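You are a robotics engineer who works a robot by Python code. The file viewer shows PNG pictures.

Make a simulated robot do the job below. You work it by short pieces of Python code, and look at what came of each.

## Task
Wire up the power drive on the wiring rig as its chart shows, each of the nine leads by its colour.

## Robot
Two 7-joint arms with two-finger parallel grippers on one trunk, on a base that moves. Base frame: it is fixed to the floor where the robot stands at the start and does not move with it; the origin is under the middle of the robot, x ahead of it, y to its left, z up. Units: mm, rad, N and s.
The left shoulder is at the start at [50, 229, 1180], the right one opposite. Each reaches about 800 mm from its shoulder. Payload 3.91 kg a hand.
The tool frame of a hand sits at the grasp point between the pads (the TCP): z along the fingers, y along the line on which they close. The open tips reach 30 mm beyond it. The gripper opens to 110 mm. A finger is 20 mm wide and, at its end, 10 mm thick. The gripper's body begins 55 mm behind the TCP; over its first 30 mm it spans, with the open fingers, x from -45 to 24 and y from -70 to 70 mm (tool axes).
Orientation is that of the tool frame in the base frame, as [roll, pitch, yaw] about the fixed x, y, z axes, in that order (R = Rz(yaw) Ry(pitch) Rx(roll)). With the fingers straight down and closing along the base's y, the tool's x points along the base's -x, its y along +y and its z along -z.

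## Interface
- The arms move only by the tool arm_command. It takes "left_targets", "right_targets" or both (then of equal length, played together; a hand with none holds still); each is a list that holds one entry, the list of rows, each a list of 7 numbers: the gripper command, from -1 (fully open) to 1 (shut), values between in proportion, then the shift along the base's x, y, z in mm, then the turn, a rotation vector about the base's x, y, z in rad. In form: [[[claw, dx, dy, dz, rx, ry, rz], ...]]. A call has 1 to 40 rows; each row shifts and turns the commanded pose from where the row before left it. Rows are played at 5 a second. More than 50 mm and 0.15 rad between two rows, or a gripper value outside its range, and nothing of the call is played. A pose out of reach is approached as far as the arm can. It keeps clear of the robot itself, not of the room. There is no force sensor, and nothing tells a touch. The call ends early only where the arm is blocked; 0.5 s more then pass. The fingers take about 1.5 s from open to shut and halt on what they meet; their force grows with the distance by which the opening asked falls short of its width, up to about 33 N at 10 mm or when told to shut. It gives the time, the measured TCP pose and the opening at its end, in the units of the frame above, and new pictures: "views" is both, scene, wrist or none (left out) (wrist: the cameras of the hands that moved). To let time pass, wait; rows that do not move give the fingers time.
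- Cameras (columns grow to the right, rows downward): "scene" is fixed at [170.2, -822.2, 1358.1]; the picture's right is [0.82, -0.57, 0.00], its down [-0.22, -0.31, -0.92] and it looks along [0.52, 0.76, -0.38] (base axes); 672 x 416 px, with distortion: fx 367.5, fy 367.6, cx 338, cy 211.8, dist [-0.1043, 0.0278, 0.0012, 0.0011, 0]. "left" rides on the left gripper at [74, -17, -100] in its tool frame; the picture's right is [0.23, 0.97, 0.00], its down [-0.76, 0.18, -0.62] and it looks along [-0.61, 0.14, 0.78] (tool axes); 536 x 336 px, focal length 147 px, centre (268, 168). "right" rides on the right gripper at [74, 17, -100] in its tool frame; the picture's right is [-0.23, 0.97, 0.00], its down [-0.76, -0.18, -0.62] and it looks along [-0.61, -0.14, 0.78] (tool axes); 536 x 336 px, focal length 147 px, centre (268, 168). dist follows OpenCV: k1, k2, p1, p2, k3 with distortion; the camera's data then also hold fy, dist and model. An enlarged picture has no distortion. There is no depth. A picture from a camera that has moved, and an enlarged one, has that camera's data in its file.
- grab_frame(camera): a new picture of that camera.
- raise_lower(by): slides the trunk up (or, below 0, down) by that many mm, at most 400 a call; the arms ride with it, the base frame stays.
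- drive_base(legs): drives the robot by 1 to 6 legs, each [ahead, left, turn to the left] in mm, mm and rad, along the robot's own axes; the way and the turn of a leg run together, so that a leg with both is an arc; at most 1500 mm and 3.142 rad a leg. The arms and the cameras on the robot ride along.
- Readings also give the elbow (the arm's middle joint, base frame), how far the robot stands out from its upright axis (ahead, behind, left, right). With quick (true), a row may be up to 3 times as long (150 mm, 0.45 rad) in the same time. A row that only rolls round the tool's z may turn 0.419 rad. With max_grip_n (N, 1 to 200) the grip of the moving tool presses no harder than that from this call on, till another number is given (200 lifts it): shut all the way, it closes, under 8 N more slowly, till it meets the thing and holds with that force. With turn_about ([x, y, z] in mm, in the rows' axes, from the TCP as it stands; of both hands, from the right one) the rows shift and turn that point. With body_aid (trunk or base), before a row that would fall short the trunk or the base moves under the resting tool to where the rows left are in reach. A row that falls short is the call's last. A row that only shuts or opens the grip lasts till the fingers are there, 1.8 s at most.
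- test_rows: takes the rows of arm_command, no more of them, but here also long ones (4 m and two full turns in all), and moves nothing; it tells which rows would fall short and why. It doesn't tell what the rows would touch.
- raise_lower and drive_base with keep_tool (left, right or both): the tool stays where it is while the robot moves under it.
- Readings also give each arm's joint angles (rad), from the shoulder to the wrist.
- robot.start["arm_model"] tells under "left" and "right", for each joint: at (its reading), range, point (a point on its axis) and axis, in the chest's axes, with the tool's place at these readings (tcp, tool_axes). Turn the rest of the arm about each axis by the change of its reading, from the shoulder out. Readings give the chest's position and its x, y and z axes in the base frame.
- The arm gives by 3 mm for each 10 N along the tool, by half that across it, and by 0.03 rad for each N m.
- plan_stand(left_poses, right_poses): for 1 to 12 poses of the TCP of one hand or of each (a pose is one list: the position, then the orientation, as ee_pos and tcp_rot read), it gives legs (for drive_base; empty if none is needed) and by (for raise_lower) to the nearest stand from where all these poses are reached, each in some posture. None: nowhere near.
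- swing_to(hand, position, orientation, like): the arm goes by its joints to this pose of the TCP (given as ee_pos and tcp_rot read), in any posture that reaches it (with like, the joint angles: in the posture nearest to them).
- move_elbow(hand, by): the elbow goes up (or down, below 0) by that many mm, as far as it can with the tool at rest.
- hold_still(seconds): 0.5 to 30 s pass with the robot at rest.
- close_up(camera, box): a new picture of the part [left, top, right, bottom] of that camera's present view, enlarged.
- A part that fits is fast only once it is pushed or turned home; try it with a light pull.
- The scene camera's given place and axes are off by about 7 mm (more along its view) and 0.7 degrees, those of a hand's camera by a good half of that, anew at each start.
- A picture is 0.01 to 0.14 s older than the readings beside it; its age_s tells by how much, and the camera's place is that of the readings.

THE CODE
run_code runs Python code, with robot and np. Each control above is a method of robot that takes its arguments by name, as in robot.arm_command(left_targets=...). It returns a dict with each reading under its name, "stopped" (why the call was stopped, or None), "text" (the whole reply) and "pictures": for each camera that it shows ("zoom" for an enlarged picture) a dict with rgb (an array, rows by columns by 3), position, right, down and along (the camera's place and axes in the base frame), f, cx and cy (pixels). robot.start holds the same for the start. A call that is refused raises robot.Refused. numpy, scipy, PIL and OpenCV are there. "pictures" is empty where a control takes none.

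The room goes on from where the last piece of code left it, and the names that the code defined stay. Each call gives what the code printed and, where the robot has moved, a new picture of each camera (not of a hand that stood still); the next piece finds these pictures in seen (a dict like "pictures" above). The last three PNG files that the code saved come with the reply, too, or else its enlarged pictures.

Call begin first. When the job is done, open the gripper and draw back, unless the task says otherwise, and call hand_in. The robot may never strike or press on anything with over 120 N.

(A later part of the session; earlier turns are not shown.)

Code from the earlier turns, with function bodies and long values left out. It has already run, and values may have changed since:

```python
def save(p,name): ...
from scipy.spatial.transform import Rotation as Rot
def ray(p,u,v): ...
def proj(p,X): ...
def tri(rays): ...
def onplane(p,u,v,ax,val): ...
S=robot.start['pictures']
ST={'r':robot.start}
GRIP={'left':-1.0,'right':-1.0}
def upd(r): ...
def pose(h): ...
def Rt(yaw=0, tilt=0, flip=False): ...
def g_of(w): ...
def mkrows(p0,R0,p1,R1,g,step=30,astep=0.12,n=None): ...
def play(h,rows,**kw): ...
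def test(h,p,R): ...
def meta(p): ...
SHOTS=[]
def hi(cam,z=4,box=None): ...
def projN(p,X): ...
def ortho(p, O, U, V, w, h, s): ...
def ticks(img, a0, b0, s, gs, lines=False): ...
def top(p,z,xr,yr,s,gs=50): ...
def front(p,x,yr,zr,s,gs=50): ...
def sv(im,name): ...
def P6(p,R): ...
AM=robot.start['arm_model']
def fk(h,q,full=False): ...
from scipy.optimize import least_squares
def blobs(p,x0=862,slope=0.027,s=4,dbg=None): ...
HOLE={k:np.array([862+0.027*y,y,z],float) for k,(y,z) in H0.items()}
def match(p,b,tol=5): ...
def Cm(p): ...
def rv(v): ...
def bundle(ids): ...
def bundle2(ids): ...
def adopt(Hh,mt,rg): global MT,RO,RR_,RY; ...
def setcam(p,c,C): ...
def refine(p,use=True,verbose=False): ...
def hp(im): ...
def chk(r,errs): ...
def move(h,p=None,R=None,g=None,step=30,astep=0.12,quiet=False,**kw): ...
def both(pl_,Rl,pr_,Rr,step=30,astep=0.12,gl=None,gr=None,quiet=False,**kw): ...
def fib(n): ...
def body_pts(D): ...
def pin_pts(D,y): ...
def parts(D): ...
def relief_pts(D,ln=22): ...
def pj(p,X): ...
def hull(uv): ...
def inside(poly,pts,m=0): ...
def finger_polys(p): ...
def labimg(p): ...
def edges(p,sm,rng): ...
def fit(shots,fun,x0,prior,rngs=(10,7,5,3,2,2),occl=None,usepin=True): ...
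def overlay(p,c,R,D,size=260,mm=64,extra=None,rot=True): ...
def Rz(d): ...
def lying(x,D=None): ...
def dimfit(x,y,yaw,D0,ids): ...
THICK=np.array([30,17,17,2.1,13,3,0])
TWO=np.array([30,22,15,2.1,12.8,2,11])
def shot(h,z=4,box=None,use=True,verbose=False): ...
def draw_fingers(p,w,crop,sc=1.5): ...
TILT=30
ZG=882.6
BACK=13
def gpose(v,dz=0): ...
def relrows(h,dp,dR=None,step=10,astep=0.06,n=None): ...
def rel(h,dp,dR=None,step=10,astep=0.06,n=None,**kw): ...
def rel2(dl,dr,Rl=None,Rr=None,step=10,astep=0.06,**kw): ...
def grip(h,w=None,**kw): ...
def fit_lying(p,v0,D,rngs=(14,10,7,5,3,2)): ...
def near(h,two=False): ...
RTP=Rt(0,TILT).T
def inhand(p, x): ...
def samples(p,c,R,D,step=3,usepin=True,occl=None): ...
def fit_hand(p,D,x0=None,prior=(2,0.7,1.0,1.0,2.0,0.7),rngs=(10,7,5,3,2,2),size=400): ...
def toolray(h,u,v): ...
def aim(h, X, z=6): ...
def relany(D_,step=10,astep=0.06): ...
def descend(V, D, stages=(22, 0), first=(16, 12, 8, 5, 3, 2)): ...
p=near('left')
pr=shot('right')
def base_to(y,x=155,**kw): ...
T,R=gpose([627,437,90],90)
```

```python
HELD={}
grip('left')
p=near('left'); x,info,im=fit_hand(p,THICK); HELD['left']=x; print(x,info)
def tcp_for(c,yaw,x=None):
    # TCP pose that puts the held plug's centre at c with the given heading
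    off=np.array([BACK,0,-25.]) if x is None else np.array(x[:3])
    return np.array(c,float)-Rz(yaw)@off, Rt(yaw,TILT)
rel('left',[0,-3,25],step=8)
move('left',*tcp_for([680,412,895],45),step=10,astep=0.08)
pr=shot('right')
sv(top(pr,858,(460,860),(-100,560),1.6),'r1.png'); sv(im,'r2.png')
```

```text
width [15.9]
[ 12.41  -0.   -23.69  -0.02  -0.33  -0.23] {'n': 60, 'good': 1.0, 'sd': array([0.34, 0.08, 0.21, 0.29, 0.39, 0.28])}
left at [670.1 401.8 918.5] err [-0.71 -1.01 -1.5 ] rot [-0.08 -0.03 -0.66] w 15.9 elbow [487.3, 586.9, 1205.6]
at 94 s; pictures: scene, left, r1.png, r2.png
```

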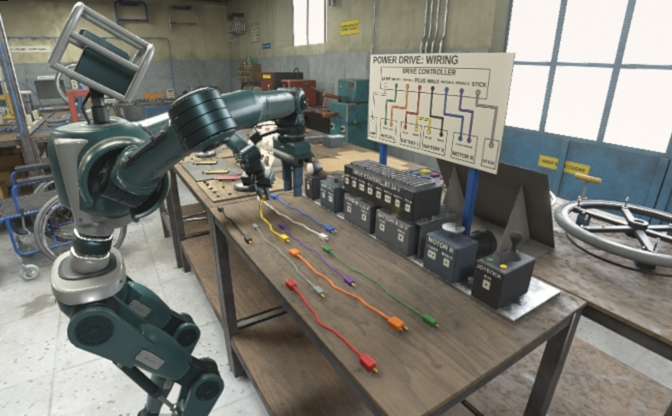

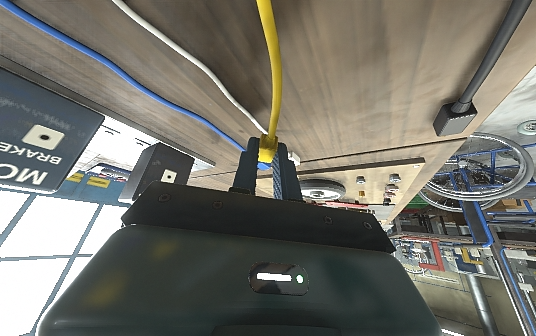

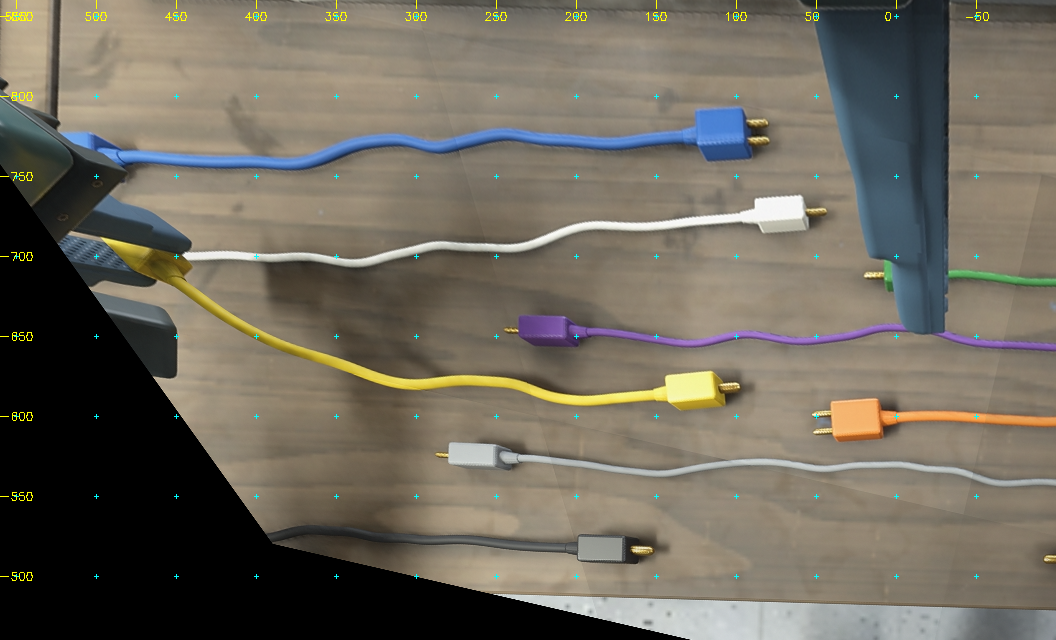

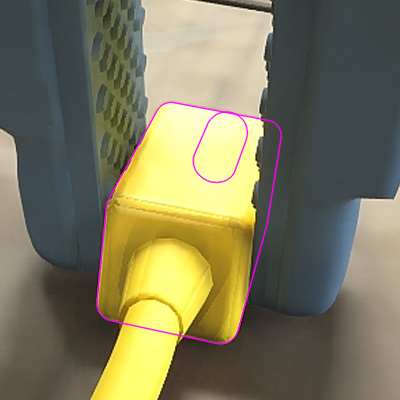

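```python
move('left',*tcp_for([745,382,900],0),step=10,astep=0.08)
pr=shot('right')
sv(top(pr,858,(460,860),(-100,560),1.6),'r3.png')
v,info=fit([pr],lambda v: lying(v,THICK),[617,140,-88],[15,15,15],rngs=(25,18,12,8,5,3,2),usepin=False); print(v,info)
sv(overlay(pr,*lying(v,THICK)),'r4.png')
def cloud(T,R):
    P=[]
    def box(lo,hi_,s=8):
        g=np.meshgrid(*[np.linspace(a,b,max(2,int((b-a)/s)+1)) for a,b in zip(lo,hi_)]); return np.c_[[a.ravel() for a in g]].T
    P+=[box([-13,-32,-55],[13,32,30]),box([-24,-57,-72],[24,57,-55]),box([-28,-53,-112],[28,53,-72]),box([-46,-25,-100],[-28,25,-55]),box([65,-35,-130],[103,35,-92],8)]
    th=np.linspace(0,2*np.pi,24)
    for z in np.arange(-112,-191,-10): P.append(np.c_[44*np.cos(th),44*np.sin(th),z+0*th])
    P.append(fib(200)*52+[0,0,-190])
    return np.vstack(P)@R.T+T
from scipy.spatial import cKDTree
def gap(a,b): return round(float(cKDTree(cloud(*a)).query(cloud(*b))[0].min()))
for dz in (150,90,55,22,0): print(dz,gap(pose('left'),gpose(v,dz)))
print(test('right',*gpose(v,90)))
```

```text
left at [732.3 382.7 927. ] err [0.3 0.7 2. ] rot [ 0.13 -0.02  0.45] w 15.9 elbow [478.4, 610.9, 1199.7]
[ 636.01  147.42 -111.63] {'n': 49, 'good': 0.8, 'sd': array([0.24, 0.52, 1.08])}
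150 21
90 19
55 14
22 15
0 25
right hand would fall short: row 9, 10, 11, 12, 13, 14 (row 9: joint 1, 2 at its end (1 is at the shoulder); short by 21.0 mm and 0.14 rad; another posture of the arm reaches the last pose; with body_aid the robot looks for a place from which the rows are in reach)
at 96 s; pictures: scene, left, r3.png, r4.png
```

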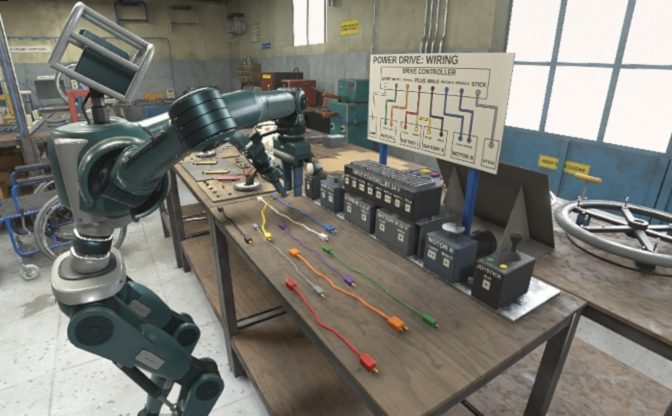

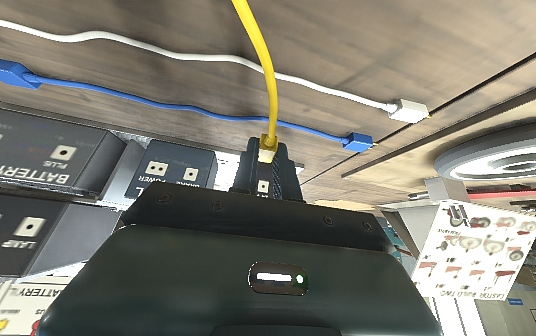

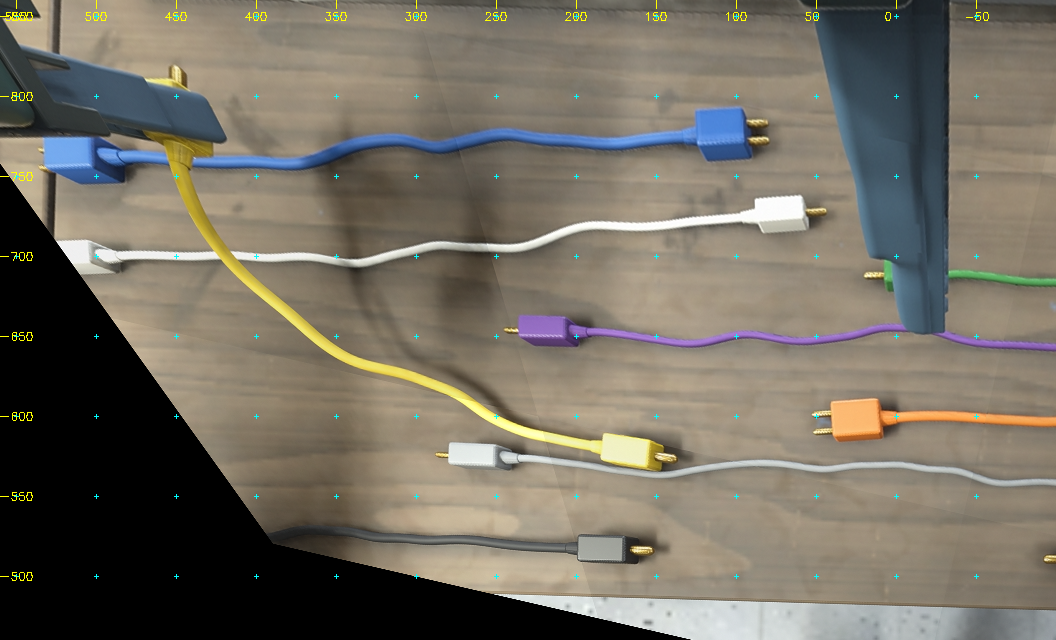

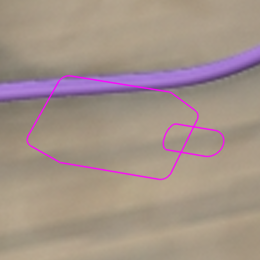

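```python
move('left',*tcp_for([690,412,895],45),step=10,astep=0.08)
move('left',*tcp_for([632,437,880],88),step=10,astep=0.08)
pr=shot('right')
sv(top(pr,858,(460,860),(-100,560),1.6),'s1.png')
def ik(h,T,R,q0,chest=None,elbow=None,wq=0.01):
    ch=np.array(ST['r']['chest position'] if chest is None else chest); lo,hi_=np.array(AM[h]['range']).T
    def res(q):
        t,r,pts,_=fk(h,q,True); e=[t+ch-T,200*Rot.from_matrix(r@R.T).as_rotvec(),wq*(q-q0)]
        if elbow is not None: e.append(0.01*(pts[3]+ch-elbow))
        return np.concatenate(e)
    s=least_squares(res,np.clip(q0,lo+1e-3,hi_-1e-3),bounds=(lo,hi_),max_nfev=60); return s.x,np.linalg.norm(s.fun[:6]),fk(h,s.x,True)[2][3]+ch
ql=np.array(ST['r']['left_joint angles']); print(ql,ST['r']['right_joint angles'])
Mi=np.diag([1,-1,1.]); T,R,pts,_=fk('left',ql,True); rng_=np.random.default_rng(0); lo,hi_=np.array(AM['right']['range']).T
seen_=[]
for i in range(25):
    q,e,el=ik('right',Mi@T,Mi@R@Mi,rng_.uniform(lo,hi_),chest=[0,0,0],elbow=Mi@pts[3],wq=0.0001)
    if e<1 and np.linalg.norm(el-Mi@pts[3])<15 and not any(np.abs(q-s).max()<0.2 for s in seen_): seen_.append(q); print(q,e)
```

```text
left at [681.7 402.8 920.8] err [ 0.89 -0.01  0.8 ] rot [-0.16 -0.03 -0.23] w 15.9 elbow [488.8, 583.2, 1203.7]
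left at [633.1 424.7 903.5] err [ 1.55  0.69 -1.5 ] rot [-0.2   0.09  0.43] w 15.9 elbow [497.6, 569.2, 1185.0]
[ 1.75  0.35 -2.06  1.58 -1.61  1.63 -0.41] [-0.59, 2.147, 0.812, 1.878, -1.084, 1.552, -2.463]
[ 1.75  0.35 -2.06  1.58 -1.61  1.63 -0.41] 6.3243895996060496e-06
[ 1.75  0.35 -2.06  1.58  1.53 -1.63  2.73] 6.404735732599365e-06
at 101 s; pictures: scene, left, s1.png
```

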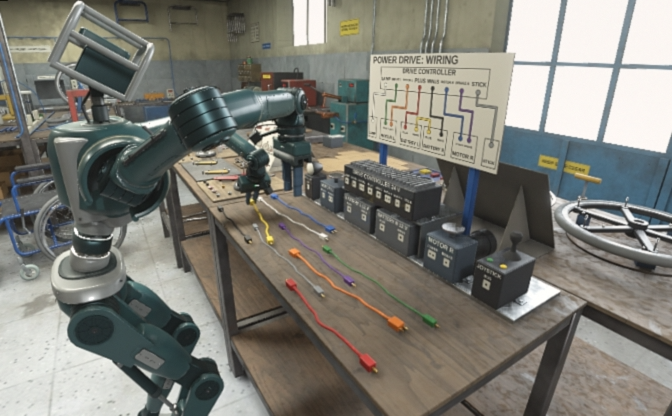

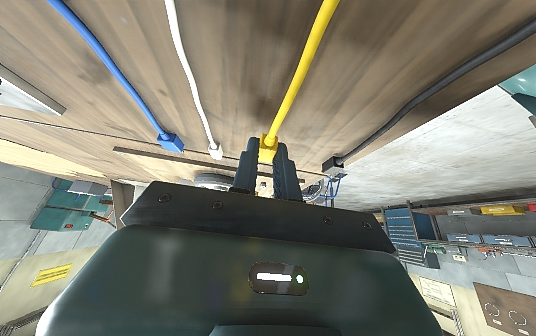

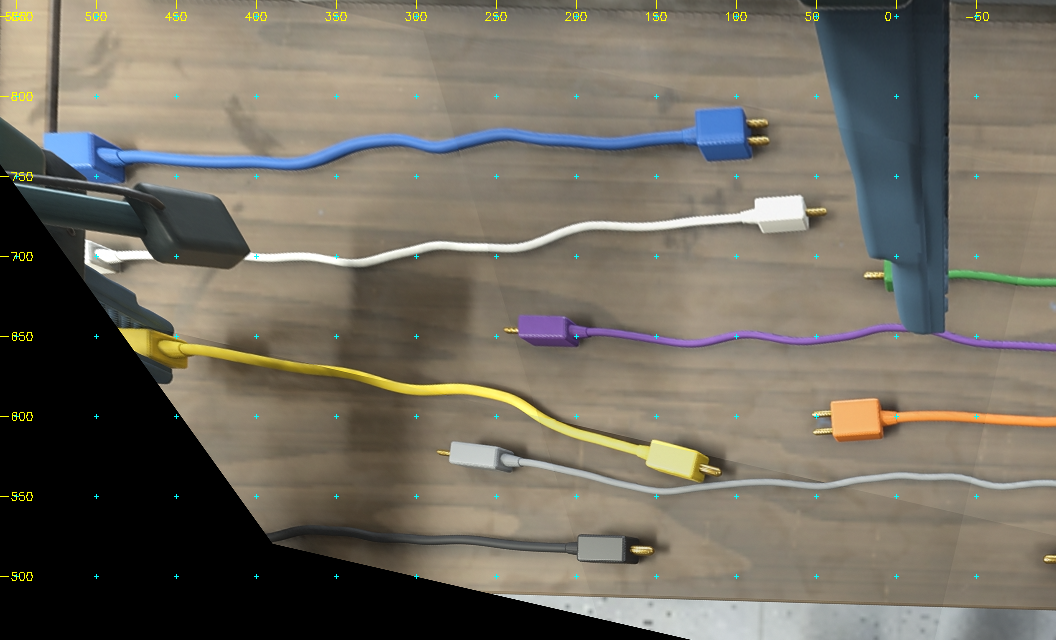

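```python
move('left',*tcp_for([660,470,880],102),step=8,astep=0.06)
pr=shot('right')
sv(top(pr,858,(460,860),(-100,560),1.6),'s2.png')
move('right',[500,-120,1180],Rt(0,0))
q0=np.array(ST['r']['right_joint angles']); ch=np.array(ST['r']['chest position'])
q1,e,el=ik('right',np.array([520,-120,1180.]),Rt(0,0),np.array([1.93,0.98,-1.48,2.0,-1.2,1.83,-2.06])); print(q0,q1,e,el)
for t in np.linspace(0,1,7):
    T,R,pts,_=fk('right',q0+(q1-q0)*t,True); print(round(t,2),T+ch,pts[3]+ch,pts[5]+ch)
```

```text
left at [660.4 455.8 906.3] err [-2.3  -1.48  1.3 ] rot [-0.14 -0.06 -0.4 ] w 15.9 elbow [501.1, 574.0, 1180.2]
right at [ 499.6 -121.4 1178.5] err [-0.4 -1.4 -1.5] rot [0.09 0.   0.21] w 40.4 elbow [254.4, -255.9, 1262.1]
[-0.3   1.95  0.81  1.85 -1.06  1.9  -2.57] [ 2.48  1.21 -1.92  1.78 -1.15  2.   -2.53] 6.979230151960613e-05 [ 288.62 -259.89 1238.34]
0.0 [ 500.76 -121.25 1178.28] [ 256.   -259.14 1260.79] [ 500.82 -121.49 1368.28]
0.17 [ 474.23 -172.73 1168.79] [ 209.5  -274.74 1229.39] [ 468.16 -190.85 1357.83]
0.33 [ 466.25 -189.55 1143.64] [ 198.09 -284.18 1185.44] [ 457.36 -232.03 1328.62]
0.5 [ 480.04 -175.5  1124.35] [ 219.58 -286.73 1153.63] [ 474.37 -234.9  1304.74]
0.67 [ 502.45 -145.86 1124.79] [ 257.32 -282.68 1151.82] [ 503.6  -204.28 1305.58]
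0.83 [ 518.64 -121.34 1145.01] [ 287.45 -273.19 1183.86] [ 522.8  -157.95 1331.4 ]
1.0 [ 520. -120. 1180.] [ 288.62 -259.89 1238.34] [ 520. -120. 1370.]
at 105 s; pictures: scene, right, left, s2.png
```

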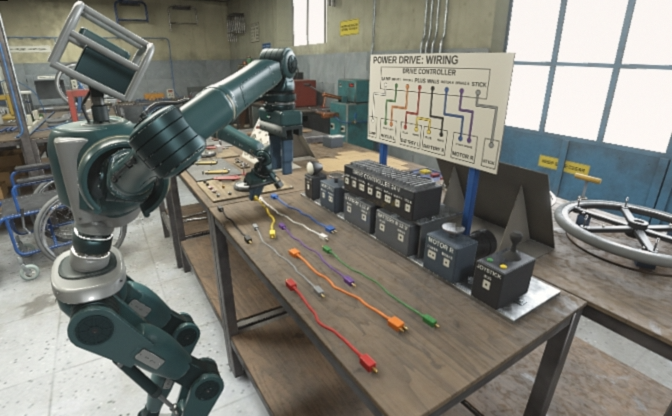

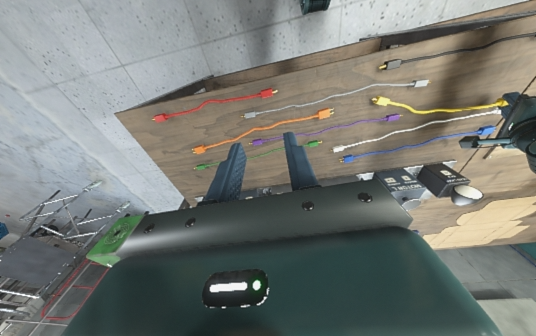

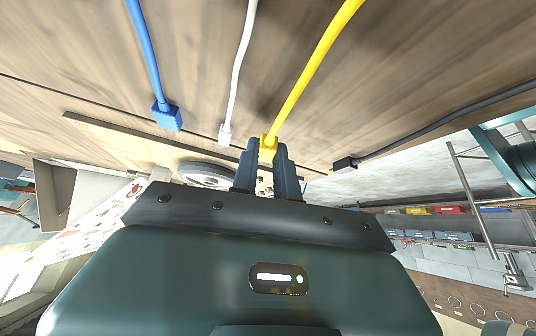

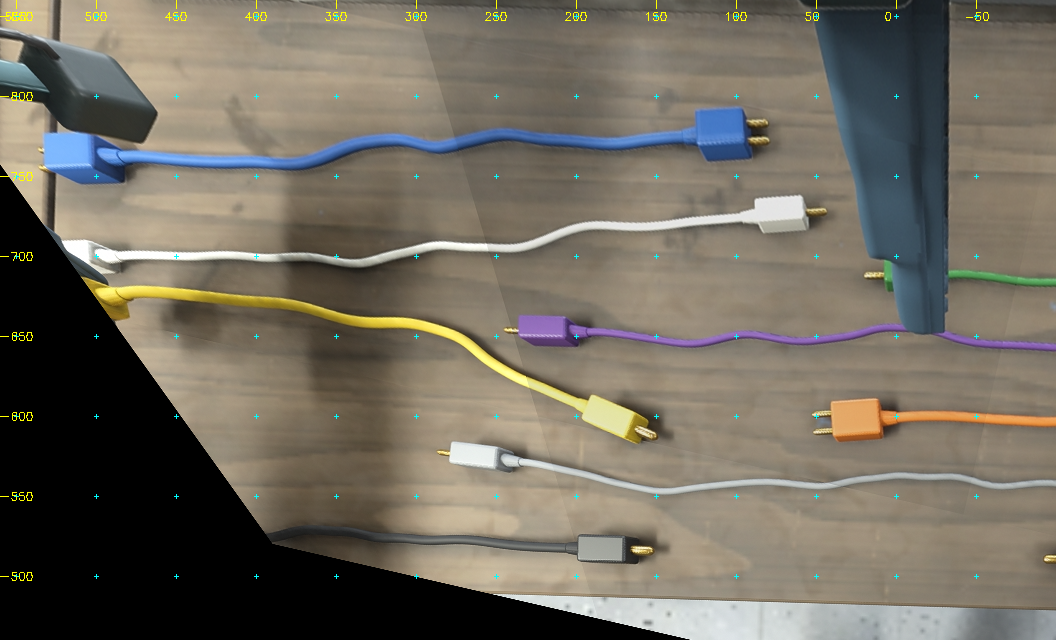

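```python
v,info=fit([pr],lambda v: lying(v,THICK),[598,176,-117],[5,5,8],rngs=(12,8,5,3,2),usepin=False); print(v,info); vR=v
Tt=np.array([520,-120,1140.]); Rr=Rt(-20,20)
q1,e,el=ik('right',Tt,Rr,np.array([2.2,1.1,-1.9,1.9,-1.3,1.7,-2.2])); print(q1,e,el)
r=upd(robot.swing_to(hand='right',position=Tt.tolist(),orientation=P6(Tt,Rr)[3:],like=q1.tolist())); print(r['text'])
T,R=pose('left')
move('left',T+[0,3,12],Rt(100,8),step=8,astep=0.06)
for dz in (150,90,55,22,0): print(dz,gap(pose('left'),gpose(vR,dz)))
print(test('right',*gpose(vR,90)))
```

```text
[ 597.44  174.77 -112.82] {'n': 56, 'good': 0.96, 'sd': array([0.08, 0.13, 0.32])}
[ 2.35  1.41 -1.76  2.12 -1.46  1.83 -2.1 ] 4.6809814833176225e-05 [ 257.17 -279.26 1188.95]
time_s: 109.9
left_ee_pos: [660.5, 455.6, 906.3]
left_tcp_rot: [-3.141, 0.521, -1.368]
left_width: 15.9
left_joint angles: [1.669, 0.37, -2.026, 1.368, -1.595, 1.662, -0.396]
left_elbow: [498.4, 577.1, 1181.4]
right_ee_pos: [521.0, -121.2, 1139.1]
right_tcp_rot: [3.139, 0.346, 2.79]
right_width: 40.4
right_joint angles: [1.257, 1.351, -0.618, 2.154, -1.595, 1.99, -2.093]
right_elbow: [282.5, -275.8, 1151.3]
trunk travel left (down, up): [-360.0, 143.0]
robot x, y, heading: [152.5, 251.9, 0.004]
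stands out: [576.0, 295.0, 397.0, 598.0]
chest position: [154.8, 252.2, 1160.8]
chest axes: [[1.0, 0.0, -0.0001], [0.0, 1.0, 0.0], [0.0001, 0.0, 1.0]]
left at [661.5 459.5 917.7] err [ 1.   0.9 -0.6] rot [0.14 0.   0.13] w 15.9 elbow [466.3, 647.5, 1183.3]
150 35
90 3
55 6
22 21
0 12
every row is in reach
at 112 s; pictures: scene, right, left
```

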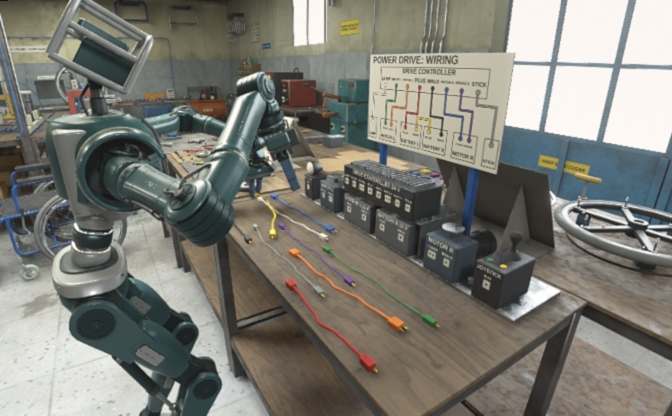

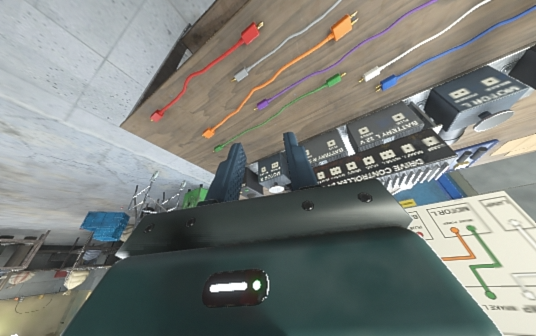

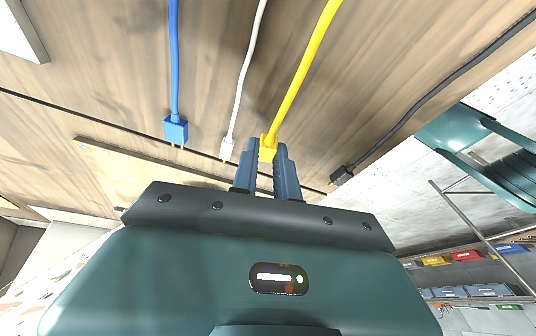

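```python
def cloud(T,R,h):
    P=[]; s_=-1 if h=='left' else 1
    def box(lo,hi_,s=7):
        g=np.meshgrid(*[np.linspace(a,b,max(2,int((b-a)/s)+1)) for a,b in zip(lo,hi_)]); return np.array([a.ravel() for a in g]).T
    P+=[box([-13,-34,-55],[13,34,30]),box([-24,-58,-72],[24,58,-55]),box([-28,-53,-112],[28,53,-72]),box([-46,-25,-100],[-28,25,-55])]
    P.append(fib(120)*23+[83,s_*19,-111])
    for t in np.linspace(0,1,6): P.append(fib(30)*12+np.array([83,s_*19,-115])*(1-t)+np.array([44,s_*10,-140])*t)
    th=np.linspace(0,2*np.pi,36)
    for z in np.arange(-112,-191,-8): P.append(np.c_[44*np.cos(th),44*np.sin(th),z+0*th])
    P.append(fib(400)*52+[0,0,-190])
    return np.vstack(P)@R.T+T
def gap(a,b): return round(float(cKDTree(cloud(*a,'left')).query(cloud(*b,'right'))[0].min()))
T,R=pose('left')
for yaw,tl in ((100,8),(100,0),(108,0),(100,-8)):
    print(yaw,tl,[gap((T,Rt(yaw,tl)),gpose(vR,dz)) for dz in (150,90,55,22,0)])
pr=shot('right')
sv(top(pr,858,(460,860),(-100,560),1.6),'s3.png')
```

```text
100 8 [58, 30, 33, 47, 39]
100 0 [60, 43, 50, 52, 47]
108 0 [68, 51, 58, 62, 57]
100 -8 [68, 58, 67, 62, 59]
at 112 s; pictures: s3.png
```

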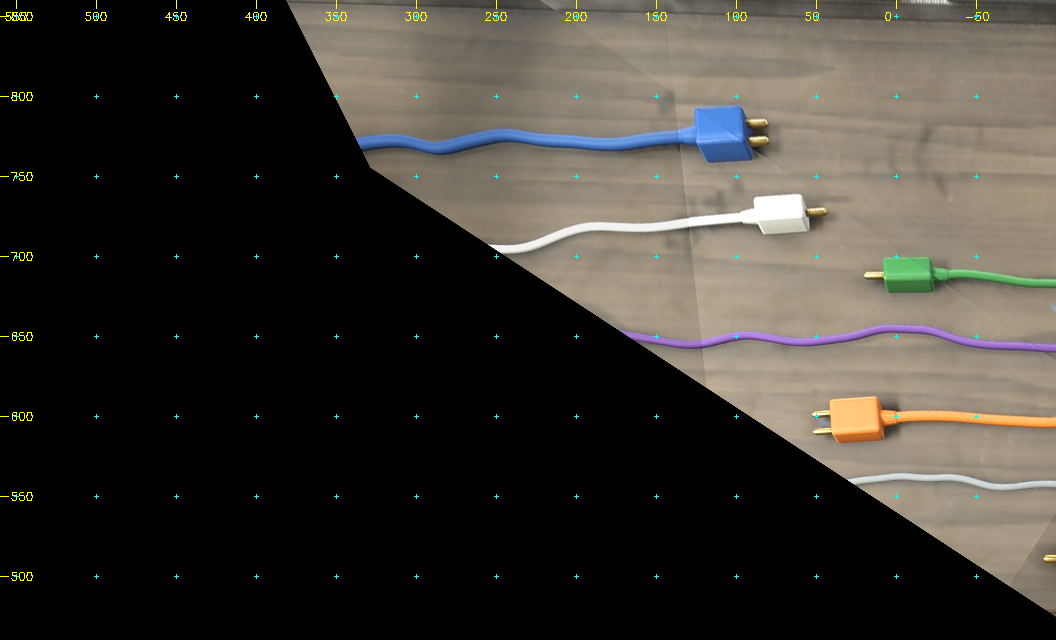

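```python
move('left',T,Rt(102,0),step=8,astep=0.06)
Tg,Rg=gpose(vR,100)
move('right',Tg+[-20,-90,20],Rg,g=g_of(32),step=30,astep=0.12)
move('right',Tg+[0,-20,-20],Rg,step=15)
pr=shot('right',6,[179,56,357,168],use=False)
sv(top(pr,858,(520,720),(80,300),3),'s4.png'); print(ST['r']['right_joint angles'],ST['r']['chest position'])
```

```text
left at [660.6 460.  917.1] err [-0.9  0.5 -0.6] rot [ 0.14  0.18 -0.15] w 15.9 elbow [452.2, 668.7, 1172.1]
right at [ 580.3   97.2 1000.4] err [-2.18  0.44 -2.2 ] rot [-0.22  0.28  0.15] w 32.4 elbow [482.7, -70.8, 1247.2]
right at [604.6 167.4 963.9] err [2.12 0.64 1.3 ] rot [ 0.1  -0.01  0.01] w 32.4 elbow [508.0, -0.5, 1214.9]
[1.824, 0.136, -1.984, 1.388, -1.253, 1.782, -0.026] [155.2, 253.1, 1143.9]
at 118 s; pictures: scene, right, left, s4.png
```

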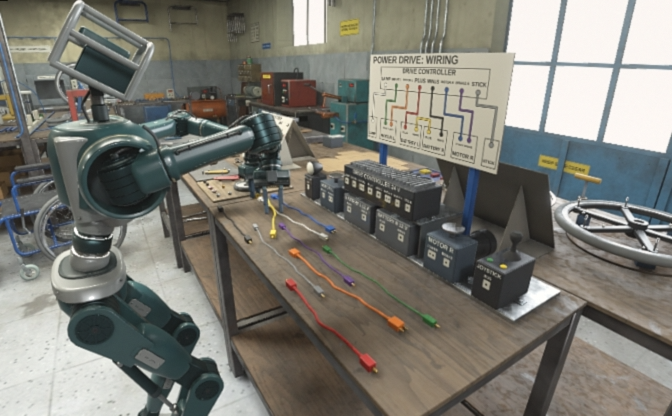

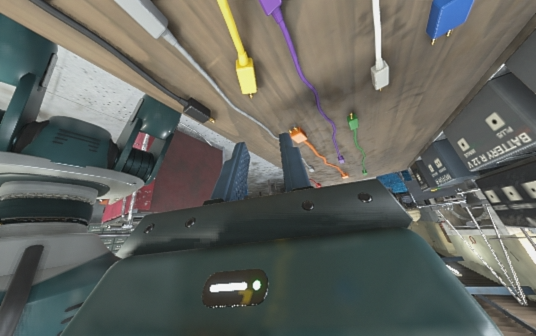

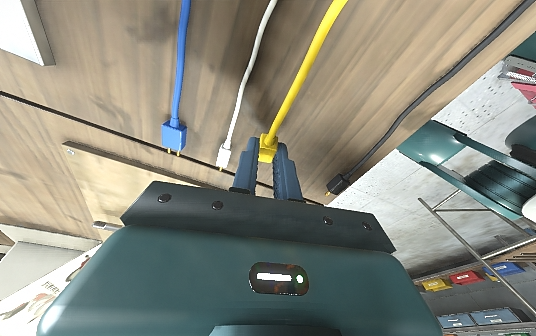

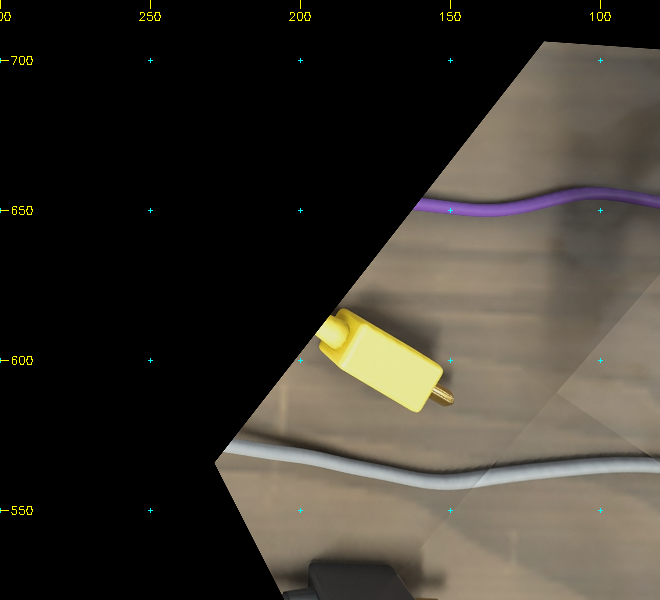

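```python
def free6(x,D): return np.array(x[:3]),Rot.from_euler('xyz',x[3:6],degrees=True).as_matrix(),D
x,info=fit([pr],lambda x: free6(x,THICK),[599,174,858.5,0,0,-120],[5,5,1,5,5,8],rngs=(14,10,7,5,3,2),usepin=False); print(x,info)
vR=[x[0],x[1],x[5]]
print([gap(pose('left'),gpose(vR,dz)) for dz in (55,22,0)])
V,ok,mv=descend({'right':vR},THICK,stages=(45,20,0))
```

```text
[ 601.18  174.64  859.12    0.22    0.23 -120.56] {'n': 165, 'good': 0.99, 'sd': array([0.11, 0.14, 0.28, 0.17, 0.81, 0.1 ])}
[57, 53, 48]
right [ 600.91  174.29 -120.46] 163 1.0 to go [  2.47  17.96 -35.98] [-0.15 -0.02 -7.63]
right [ 600.2   173.99 -120.52] 144 1.0 to go [  1.44  -0.3  -25.5 ] [-0.01 -0.24 -0.07]
right [ 600.36  174.45 -120.62] 145 0.98 to go [  0.61   0.9  -19.65] [0.27 0.09 0.24]
right [ 600.55  173.92 -120.63] 145 1.0 to go [-0.8  -1.31  0.02] [-0.15  0.48 -0.23]
at 121 s; pictures: scene, right, desc45.png
```

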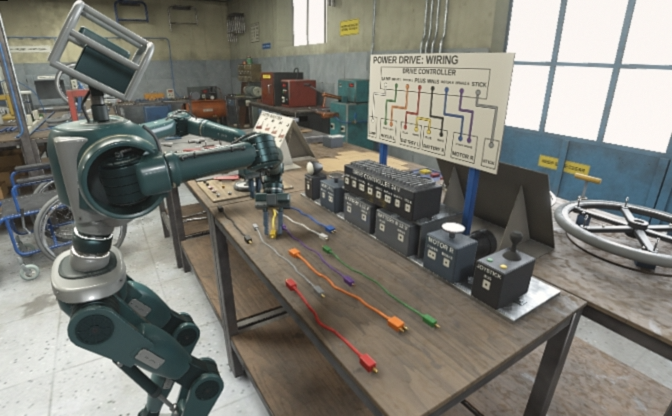

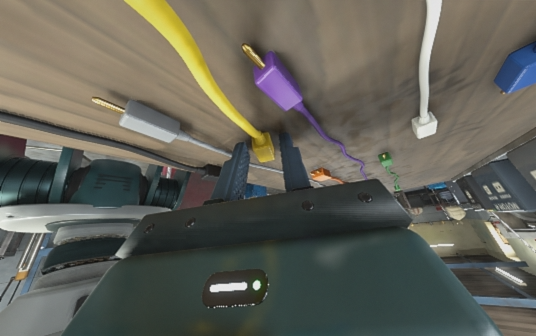

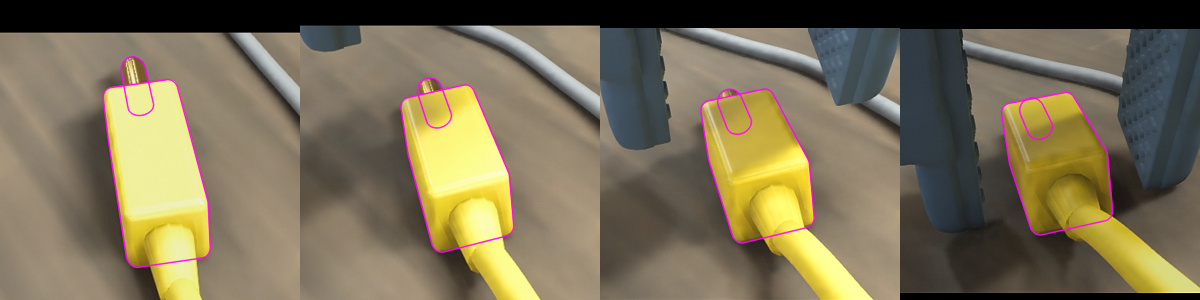

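```python
rel('right',[-0.4,-0.7,0]); grip('right')
p=near('right'); x,info,im=fit_hand(p,THICK); HELD['right']=x; print(x,info); sv(im,'t1.png')
def tcp2(c,yaw,tilt):
    R=Rt(yaw,tilt); return np.array(c,float)-R@RTP@np.array([BACK,0,-25.]),R
def plugc(h):
    T,R=pose(h); return T+R@RTP@np.array([BACK,0,-25.])
def ukey(cen,th,tilt,Lc,head=0,k=0.985):
    # both plugs of a lead bent to a circular arc; th=90 straight, th=0 a U open toward heading `head`
    pit=np.radians(TILT-tilt); ph=np.arccos(np.clip(np.sin(np.radians(th))*np.cos(pit),-1,1)); ch=Lc*np.sinc(ph/np.pi)*k+30*np.cos(ph)
    u=Rz(head)[:,1]; cen=np.array(cen,float)
    return tcp2(cen+u*ch/2,head+th,tilt),tcp2(cen-u*ch/2,head-th,tilt)
def path_rows(keys,step=15,astep=0.09):
    a,b=pose('left'),pose('right'); L=[];Rr=[]; gaps=[]
    for ka,kb in keys:
        n=max(len(mkrows(*a,*ka,0,step,astep)),len(mkrows(*b,*kb,0,step,astep)))
        L+=mkrows(*a,*ka,GRIP['left'],n=n); Rr+=mkrows(*b,*kb,GRIP['right'],n=n)
        mid=lambda p,q:((p[0]+q[0])/2,Rot.from_matrix([p[1],q[1]]).mean().as_matrix())
        gaps+=[gap(mid(a,ka),mid(b,kb)),gap(ka,kb)]; a,b=ka,kb
    return L,Rr,gaps
def path(keys,go=True,mingap=18,**kw):
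    L,Rr,gaps=path_rows(keys,**kw); print('rows',len(L),'gaps',gaps)
    if min(gaps)<mingap: print('too close, not played'); return False
    for i in range(0,len(L),40):
        t=robot.test_rows(left_targets=[L[i:i+40]],right_targets=[Rr[i:i+40]])['text']
        if 'every row is in reach' not in t or not go: print(t); return False
        r=upd(robot.arm_command(left_targets=[L[i:i+40]],right_targets=[Rr[i:i+40]]))
        if r['stopped']: print('STOPPED',r['stopped']); return False
    e=[np.linalg.norm(pose(h)[0]-k[0]) for h,k in zip(('left','right'),keys[-1])]; chk(r,e); print('end err',np.round(e,1)); return max(e)<6
cl,cr=plugc('left'),plugc('right'); print(cl,cr,np.linalg.norm(cl-cr))
keys=[(tcp2(cl+[0,-3,15],100,0),tcp2(cr+[0,0,30],-115,15)),
      ukey([650,318,925],90,2,279,-10),ukey([665,318,935],65,2,279,-5),ukey([680,310,940],40,6,279,-2),ukey([695,305,945],20,18,279,RY),ukey([705,300,945],0,30,279,RY)]
path(keys,go=False)
```

```text
width [15.8]
[ 12.99   0.1  -23.63  -0.08  -0.22  -0.1 ] {'n': 59, 'good': 1.0, 'sd': array([0.34, 0.08, 0.22, 0.33, 0.42, 0.25])}
[661.16 458.08 888.64] [601.06 174.56 857.81] 291.45952349638577
rows 30 gaps [75, 73, 68, 72, 62, 62, 54, 56, 52, 57, 64, 59]
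every row is in reach
at 123 s; pictures: scene, right, t1.png
```

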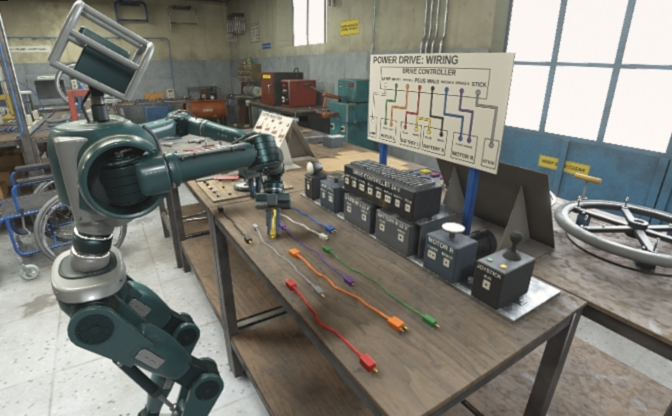

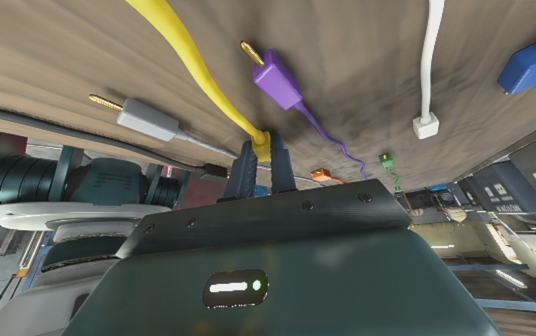

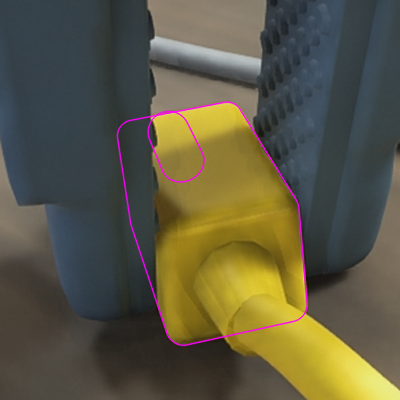

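```python
ok=path(keys)
ims=[]
for h in ('left','right'):
    p=near(h); x,info,im=fit_hand(p,THICK,HELD[h]); print(h,x,info['good'],ST['r'][h+'_joint angles']); ims.append(im)
sv(np.hstack(ims),'t2.png')
def szoom(X,w=130,name='sz.png'):
    uv=proj(S['scene'],X); h=w*416/672; x0=float(np.clip(uv[0]-w/2,0,672-w)); y0=float(np.clip(uv[1]-h/2,0,416-h))
    z=robot.close_up(camera='scene',box=[x0,y0,x0+w,y0+h])['pictures']['zoom']
    if name: save(z,name)
    return z
szoom([680,300,930],name='t3.png');
```

```text
rows 30 gaps [75, 73, 68, 72, 62, 62, 54, 56, 52, 57, 64, 59]
end err [1.1 1. ]
left [ 12.68   0.06 -23.85   0.04  -0.09   0.31] 1.0 [1.768, 0.642, -1.843, 1.82, -1.96, 1.183, -1.88]
right [ 13.57   0.01 -23.89   0.59  -0.6   -0.06] 0.98 [1.84, 0.323, -1.929, 1.686, -1.881, 1.19, -1.644]
at 130 s; pictures: scene, right, left, t2.png, t3.png
```

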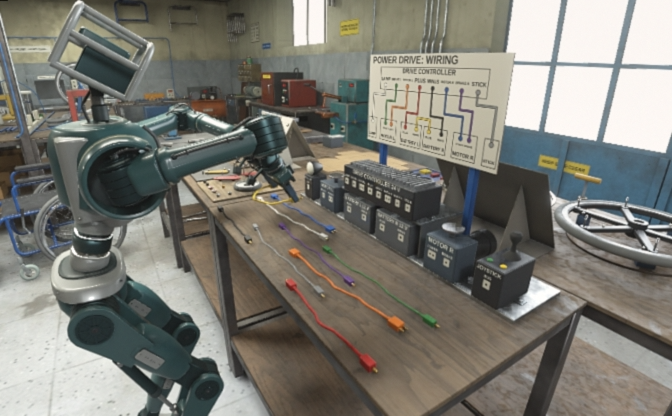

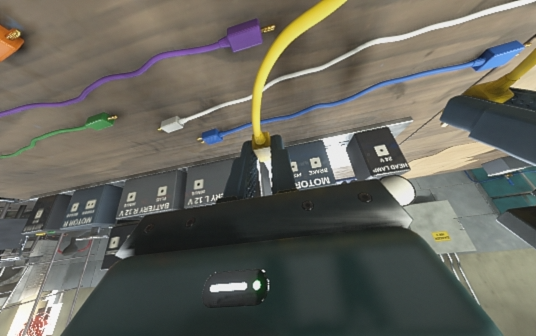

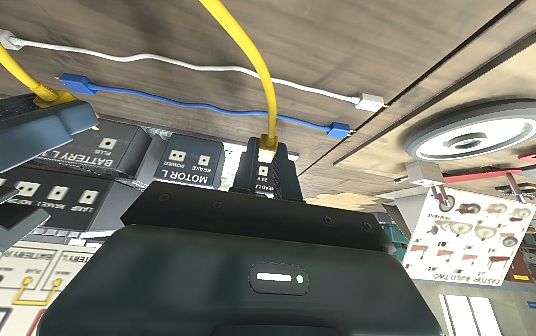

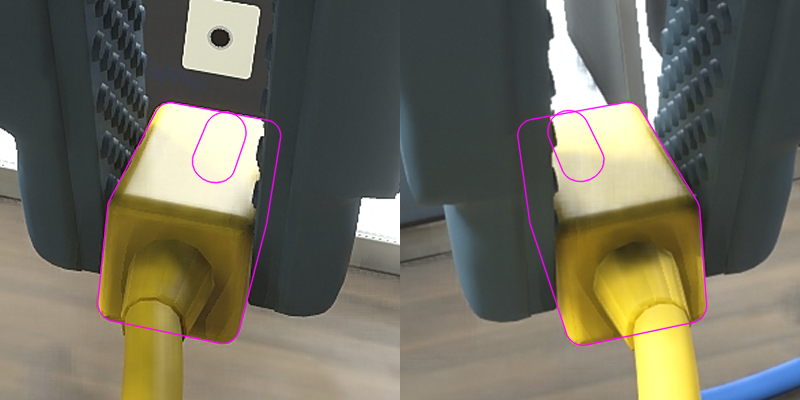

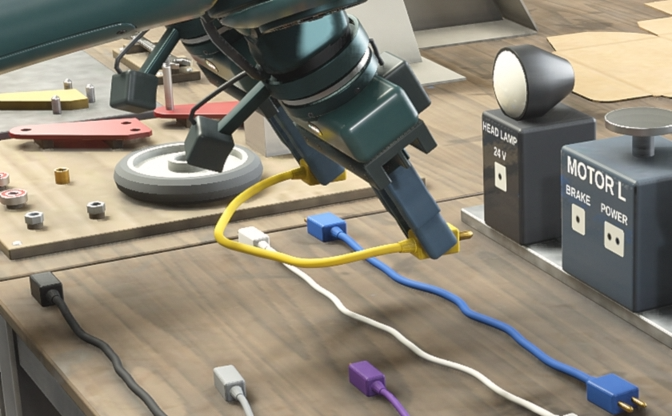

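```python
NX=RR_[:,0]
def sock(k): return HOLE[k] if k in HOLE else (HOLE[k+'a']+HOLE[k+'b'])/2
def pre(k,d,x=None,D=THICK):
    # TCP pose with the pin tip d before socket k
    c=sock(k)-NX*(d+D[4]+15); return tcp_for(c,RY,x)
def measure(h,k,D,d=0,name=None,x0=None,prior=(1.0,0.5,0.6,1.0,1.5,0.6)):
    p=near(h); x,info,im=fit_hand(p,D,HELD[h] if x0 is None else x0,prior=prior,rngs=(7,5,3,2,2))
    q=shot(h,4,[0,70,536,238],verbose=True)
    c,R=inhand(q,x); tip=c+R[:,0]*(15+D[4]); e=(tip-sock(k))@RR_
    ang=Rot.from_matrix(RR_.T@R).as_euler('xyz',degrees=True)
    print(h,k,'in hand',x,info['good'],'| tip - socket (in, left, up)',e,'roll/pitch/yaw',ang)
    return dict(x=x,q=q,p=p,e=e,ang=ang,im=im,c=c,R=R,tip=tip)
base_to(10)
Tl,Rl=pre('blM',45,HELD['left']); Tr,Rr=pre('brP',20,HELD['right'])
print(path([((Tl+[0,82,15],Rl),(Tr,Rr))]))
m=measure('right','brP',THICK)
sv(m['q']['rgb'][::-1,::-1][:,300:1900].copy(),'u1.png')
```

```text
base [154.4, 12.0, 0.009] [155.0, 9.9, 1143.1] None
rows 8 gaps [60, 59]
end err [1.3 2.3]
True
right holes ['cLAMP', 'cBL', 'blP', 'brM', 'blM', 'mrPa', 'mrB', 'joy'] rms px 0.07 dT [-0.56  0.48 -0.07] dR [ 0.01 -0.07 -0.04] sd [0.02 0.04 0.04]
right brP in hand [ 12.95   0.1  -23.63   0.09  -0.23  -0.13] 1.0 | tip - socket (in, left, up) [-20.78   3.     1.08] roll/pitch/yaw [ 0.01 -0.31  0.06]
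at 134 s; pictures: scene, right, left, u1.png
```

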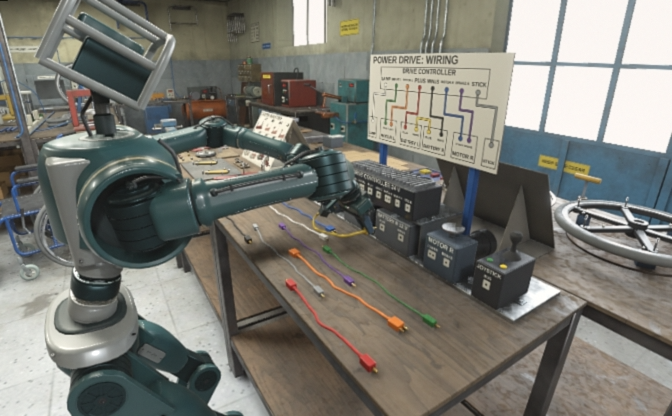

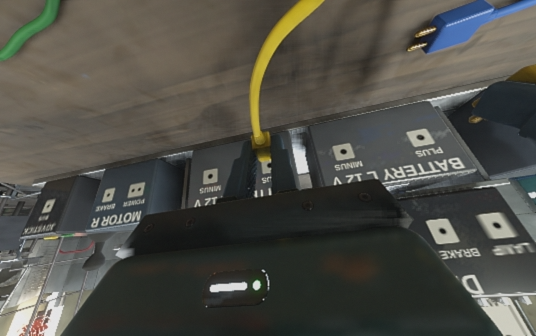

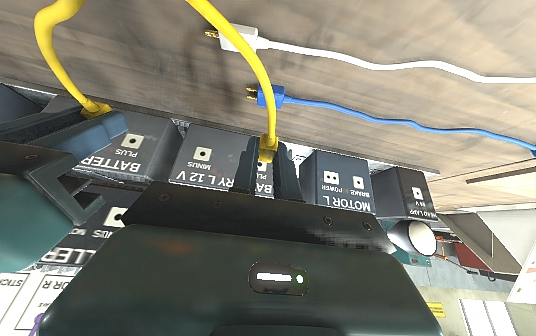

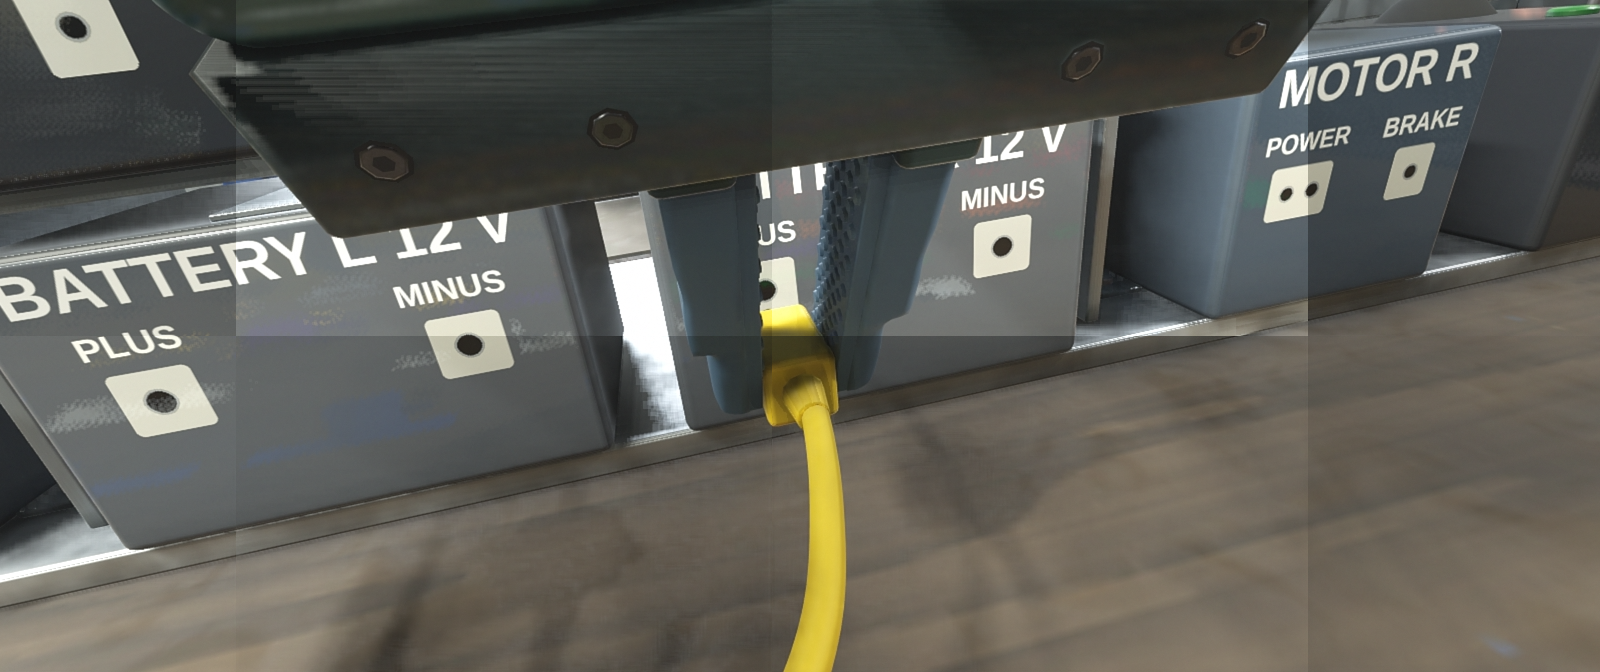

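```python
def step_to(h,m,d,fixrot=True,step=5):
    dp=RR_@(np.array([-d,0,0])-m['e']); dR=RR_@m['R'].T if fixrot else np.eye(3)
    T=m['q']['T']; dp=dp-(dR@(m['tip']-T)-(m['tip']-T))
    return rel(h,dp,dR,step=step)
def sideview(h,m,D,size=400):
    o='left' if h=='right' else 'right'
    q=shot(o,4,[0,70,536,238],verbose=False); p=aim(o,m['tip'])
    p['T'],p['Rf']=q['T'],q['Rf']; setcam(p,q['position'],Cm(q))
    return overlay(p,m['c'],m['R'],D,size=size,mm=70)
step_to('right',m,4)
m=measure('right','brP',THICK)
z=szoom(m['tip'],112,None)
sv(np.hstack([m['im'],sideview('right',m,THICK),z['rgb'][8:408,136:536]]),'u2.png')
```

```text
right holes ['blP', 'blM', 'brM', 'mrPa', 'mrPb', 'mrB', 'joy'] rms px 0.03 dT [ 0.1   0.63 -0.47] dR [0.   0.01 0.04] sd [0.06 0.03 0.11]
right brP in hand [ 12.93   0.11 -23.59   0.07  -0.23  -0.1 ] 1.0 | tip - socket (in, left, up) [-3.64 -1.08 -0.04] roll/pitch/yaw [ 0.03 -0.2   0.05]
at 136 s; pictures: scene, right, u2.png
```

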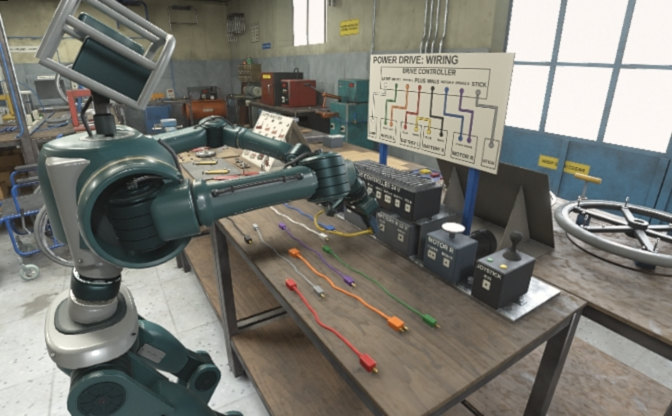

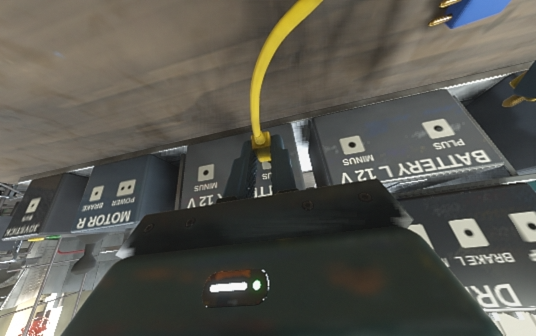

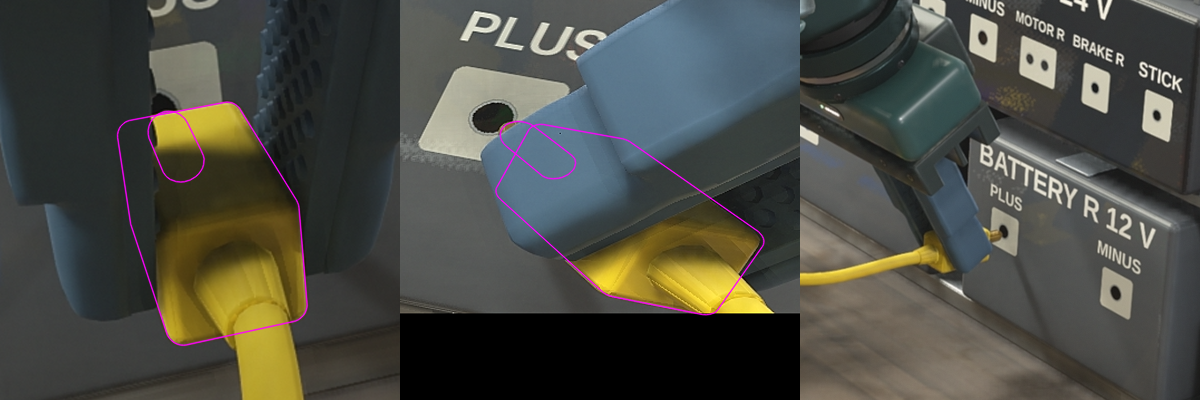

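```python
step_to('right',m,2,fixrot=False)
m=measure('right','brP',THICK)
if np.hypot(*m['e'][1:])<0.8:
    step_to('right',m,-6,fixrot=False,step=2)
    m=measure('right','brP',THICK)
z=szoom(m['tip'],112,None)
sv(np.hstack([m['im'],sideview('right',m,THICK),z['rgb'][8:408,136:536]]),'u3.png')
```

```text
right holes ['blP', 'blM', 'brM', 'mrPa', 'mrPb', 'mrB', 'joy'] rms px 0.03 dT [ 1.16  0.3  -0.42] dR [-0.03 -0.    0.06] sd [0.06 0.03 0.11]
right brP in hand [ 12.95   0.11 -23.61   0.07  -0.29  -0.07] 1.0 | tip - socket (in, left, up) [-1.3  -0.85  0.14] roll/pitch/yaw [0.29 0.13 0.05]
at 136 s; pictures: scene, u3.png
```

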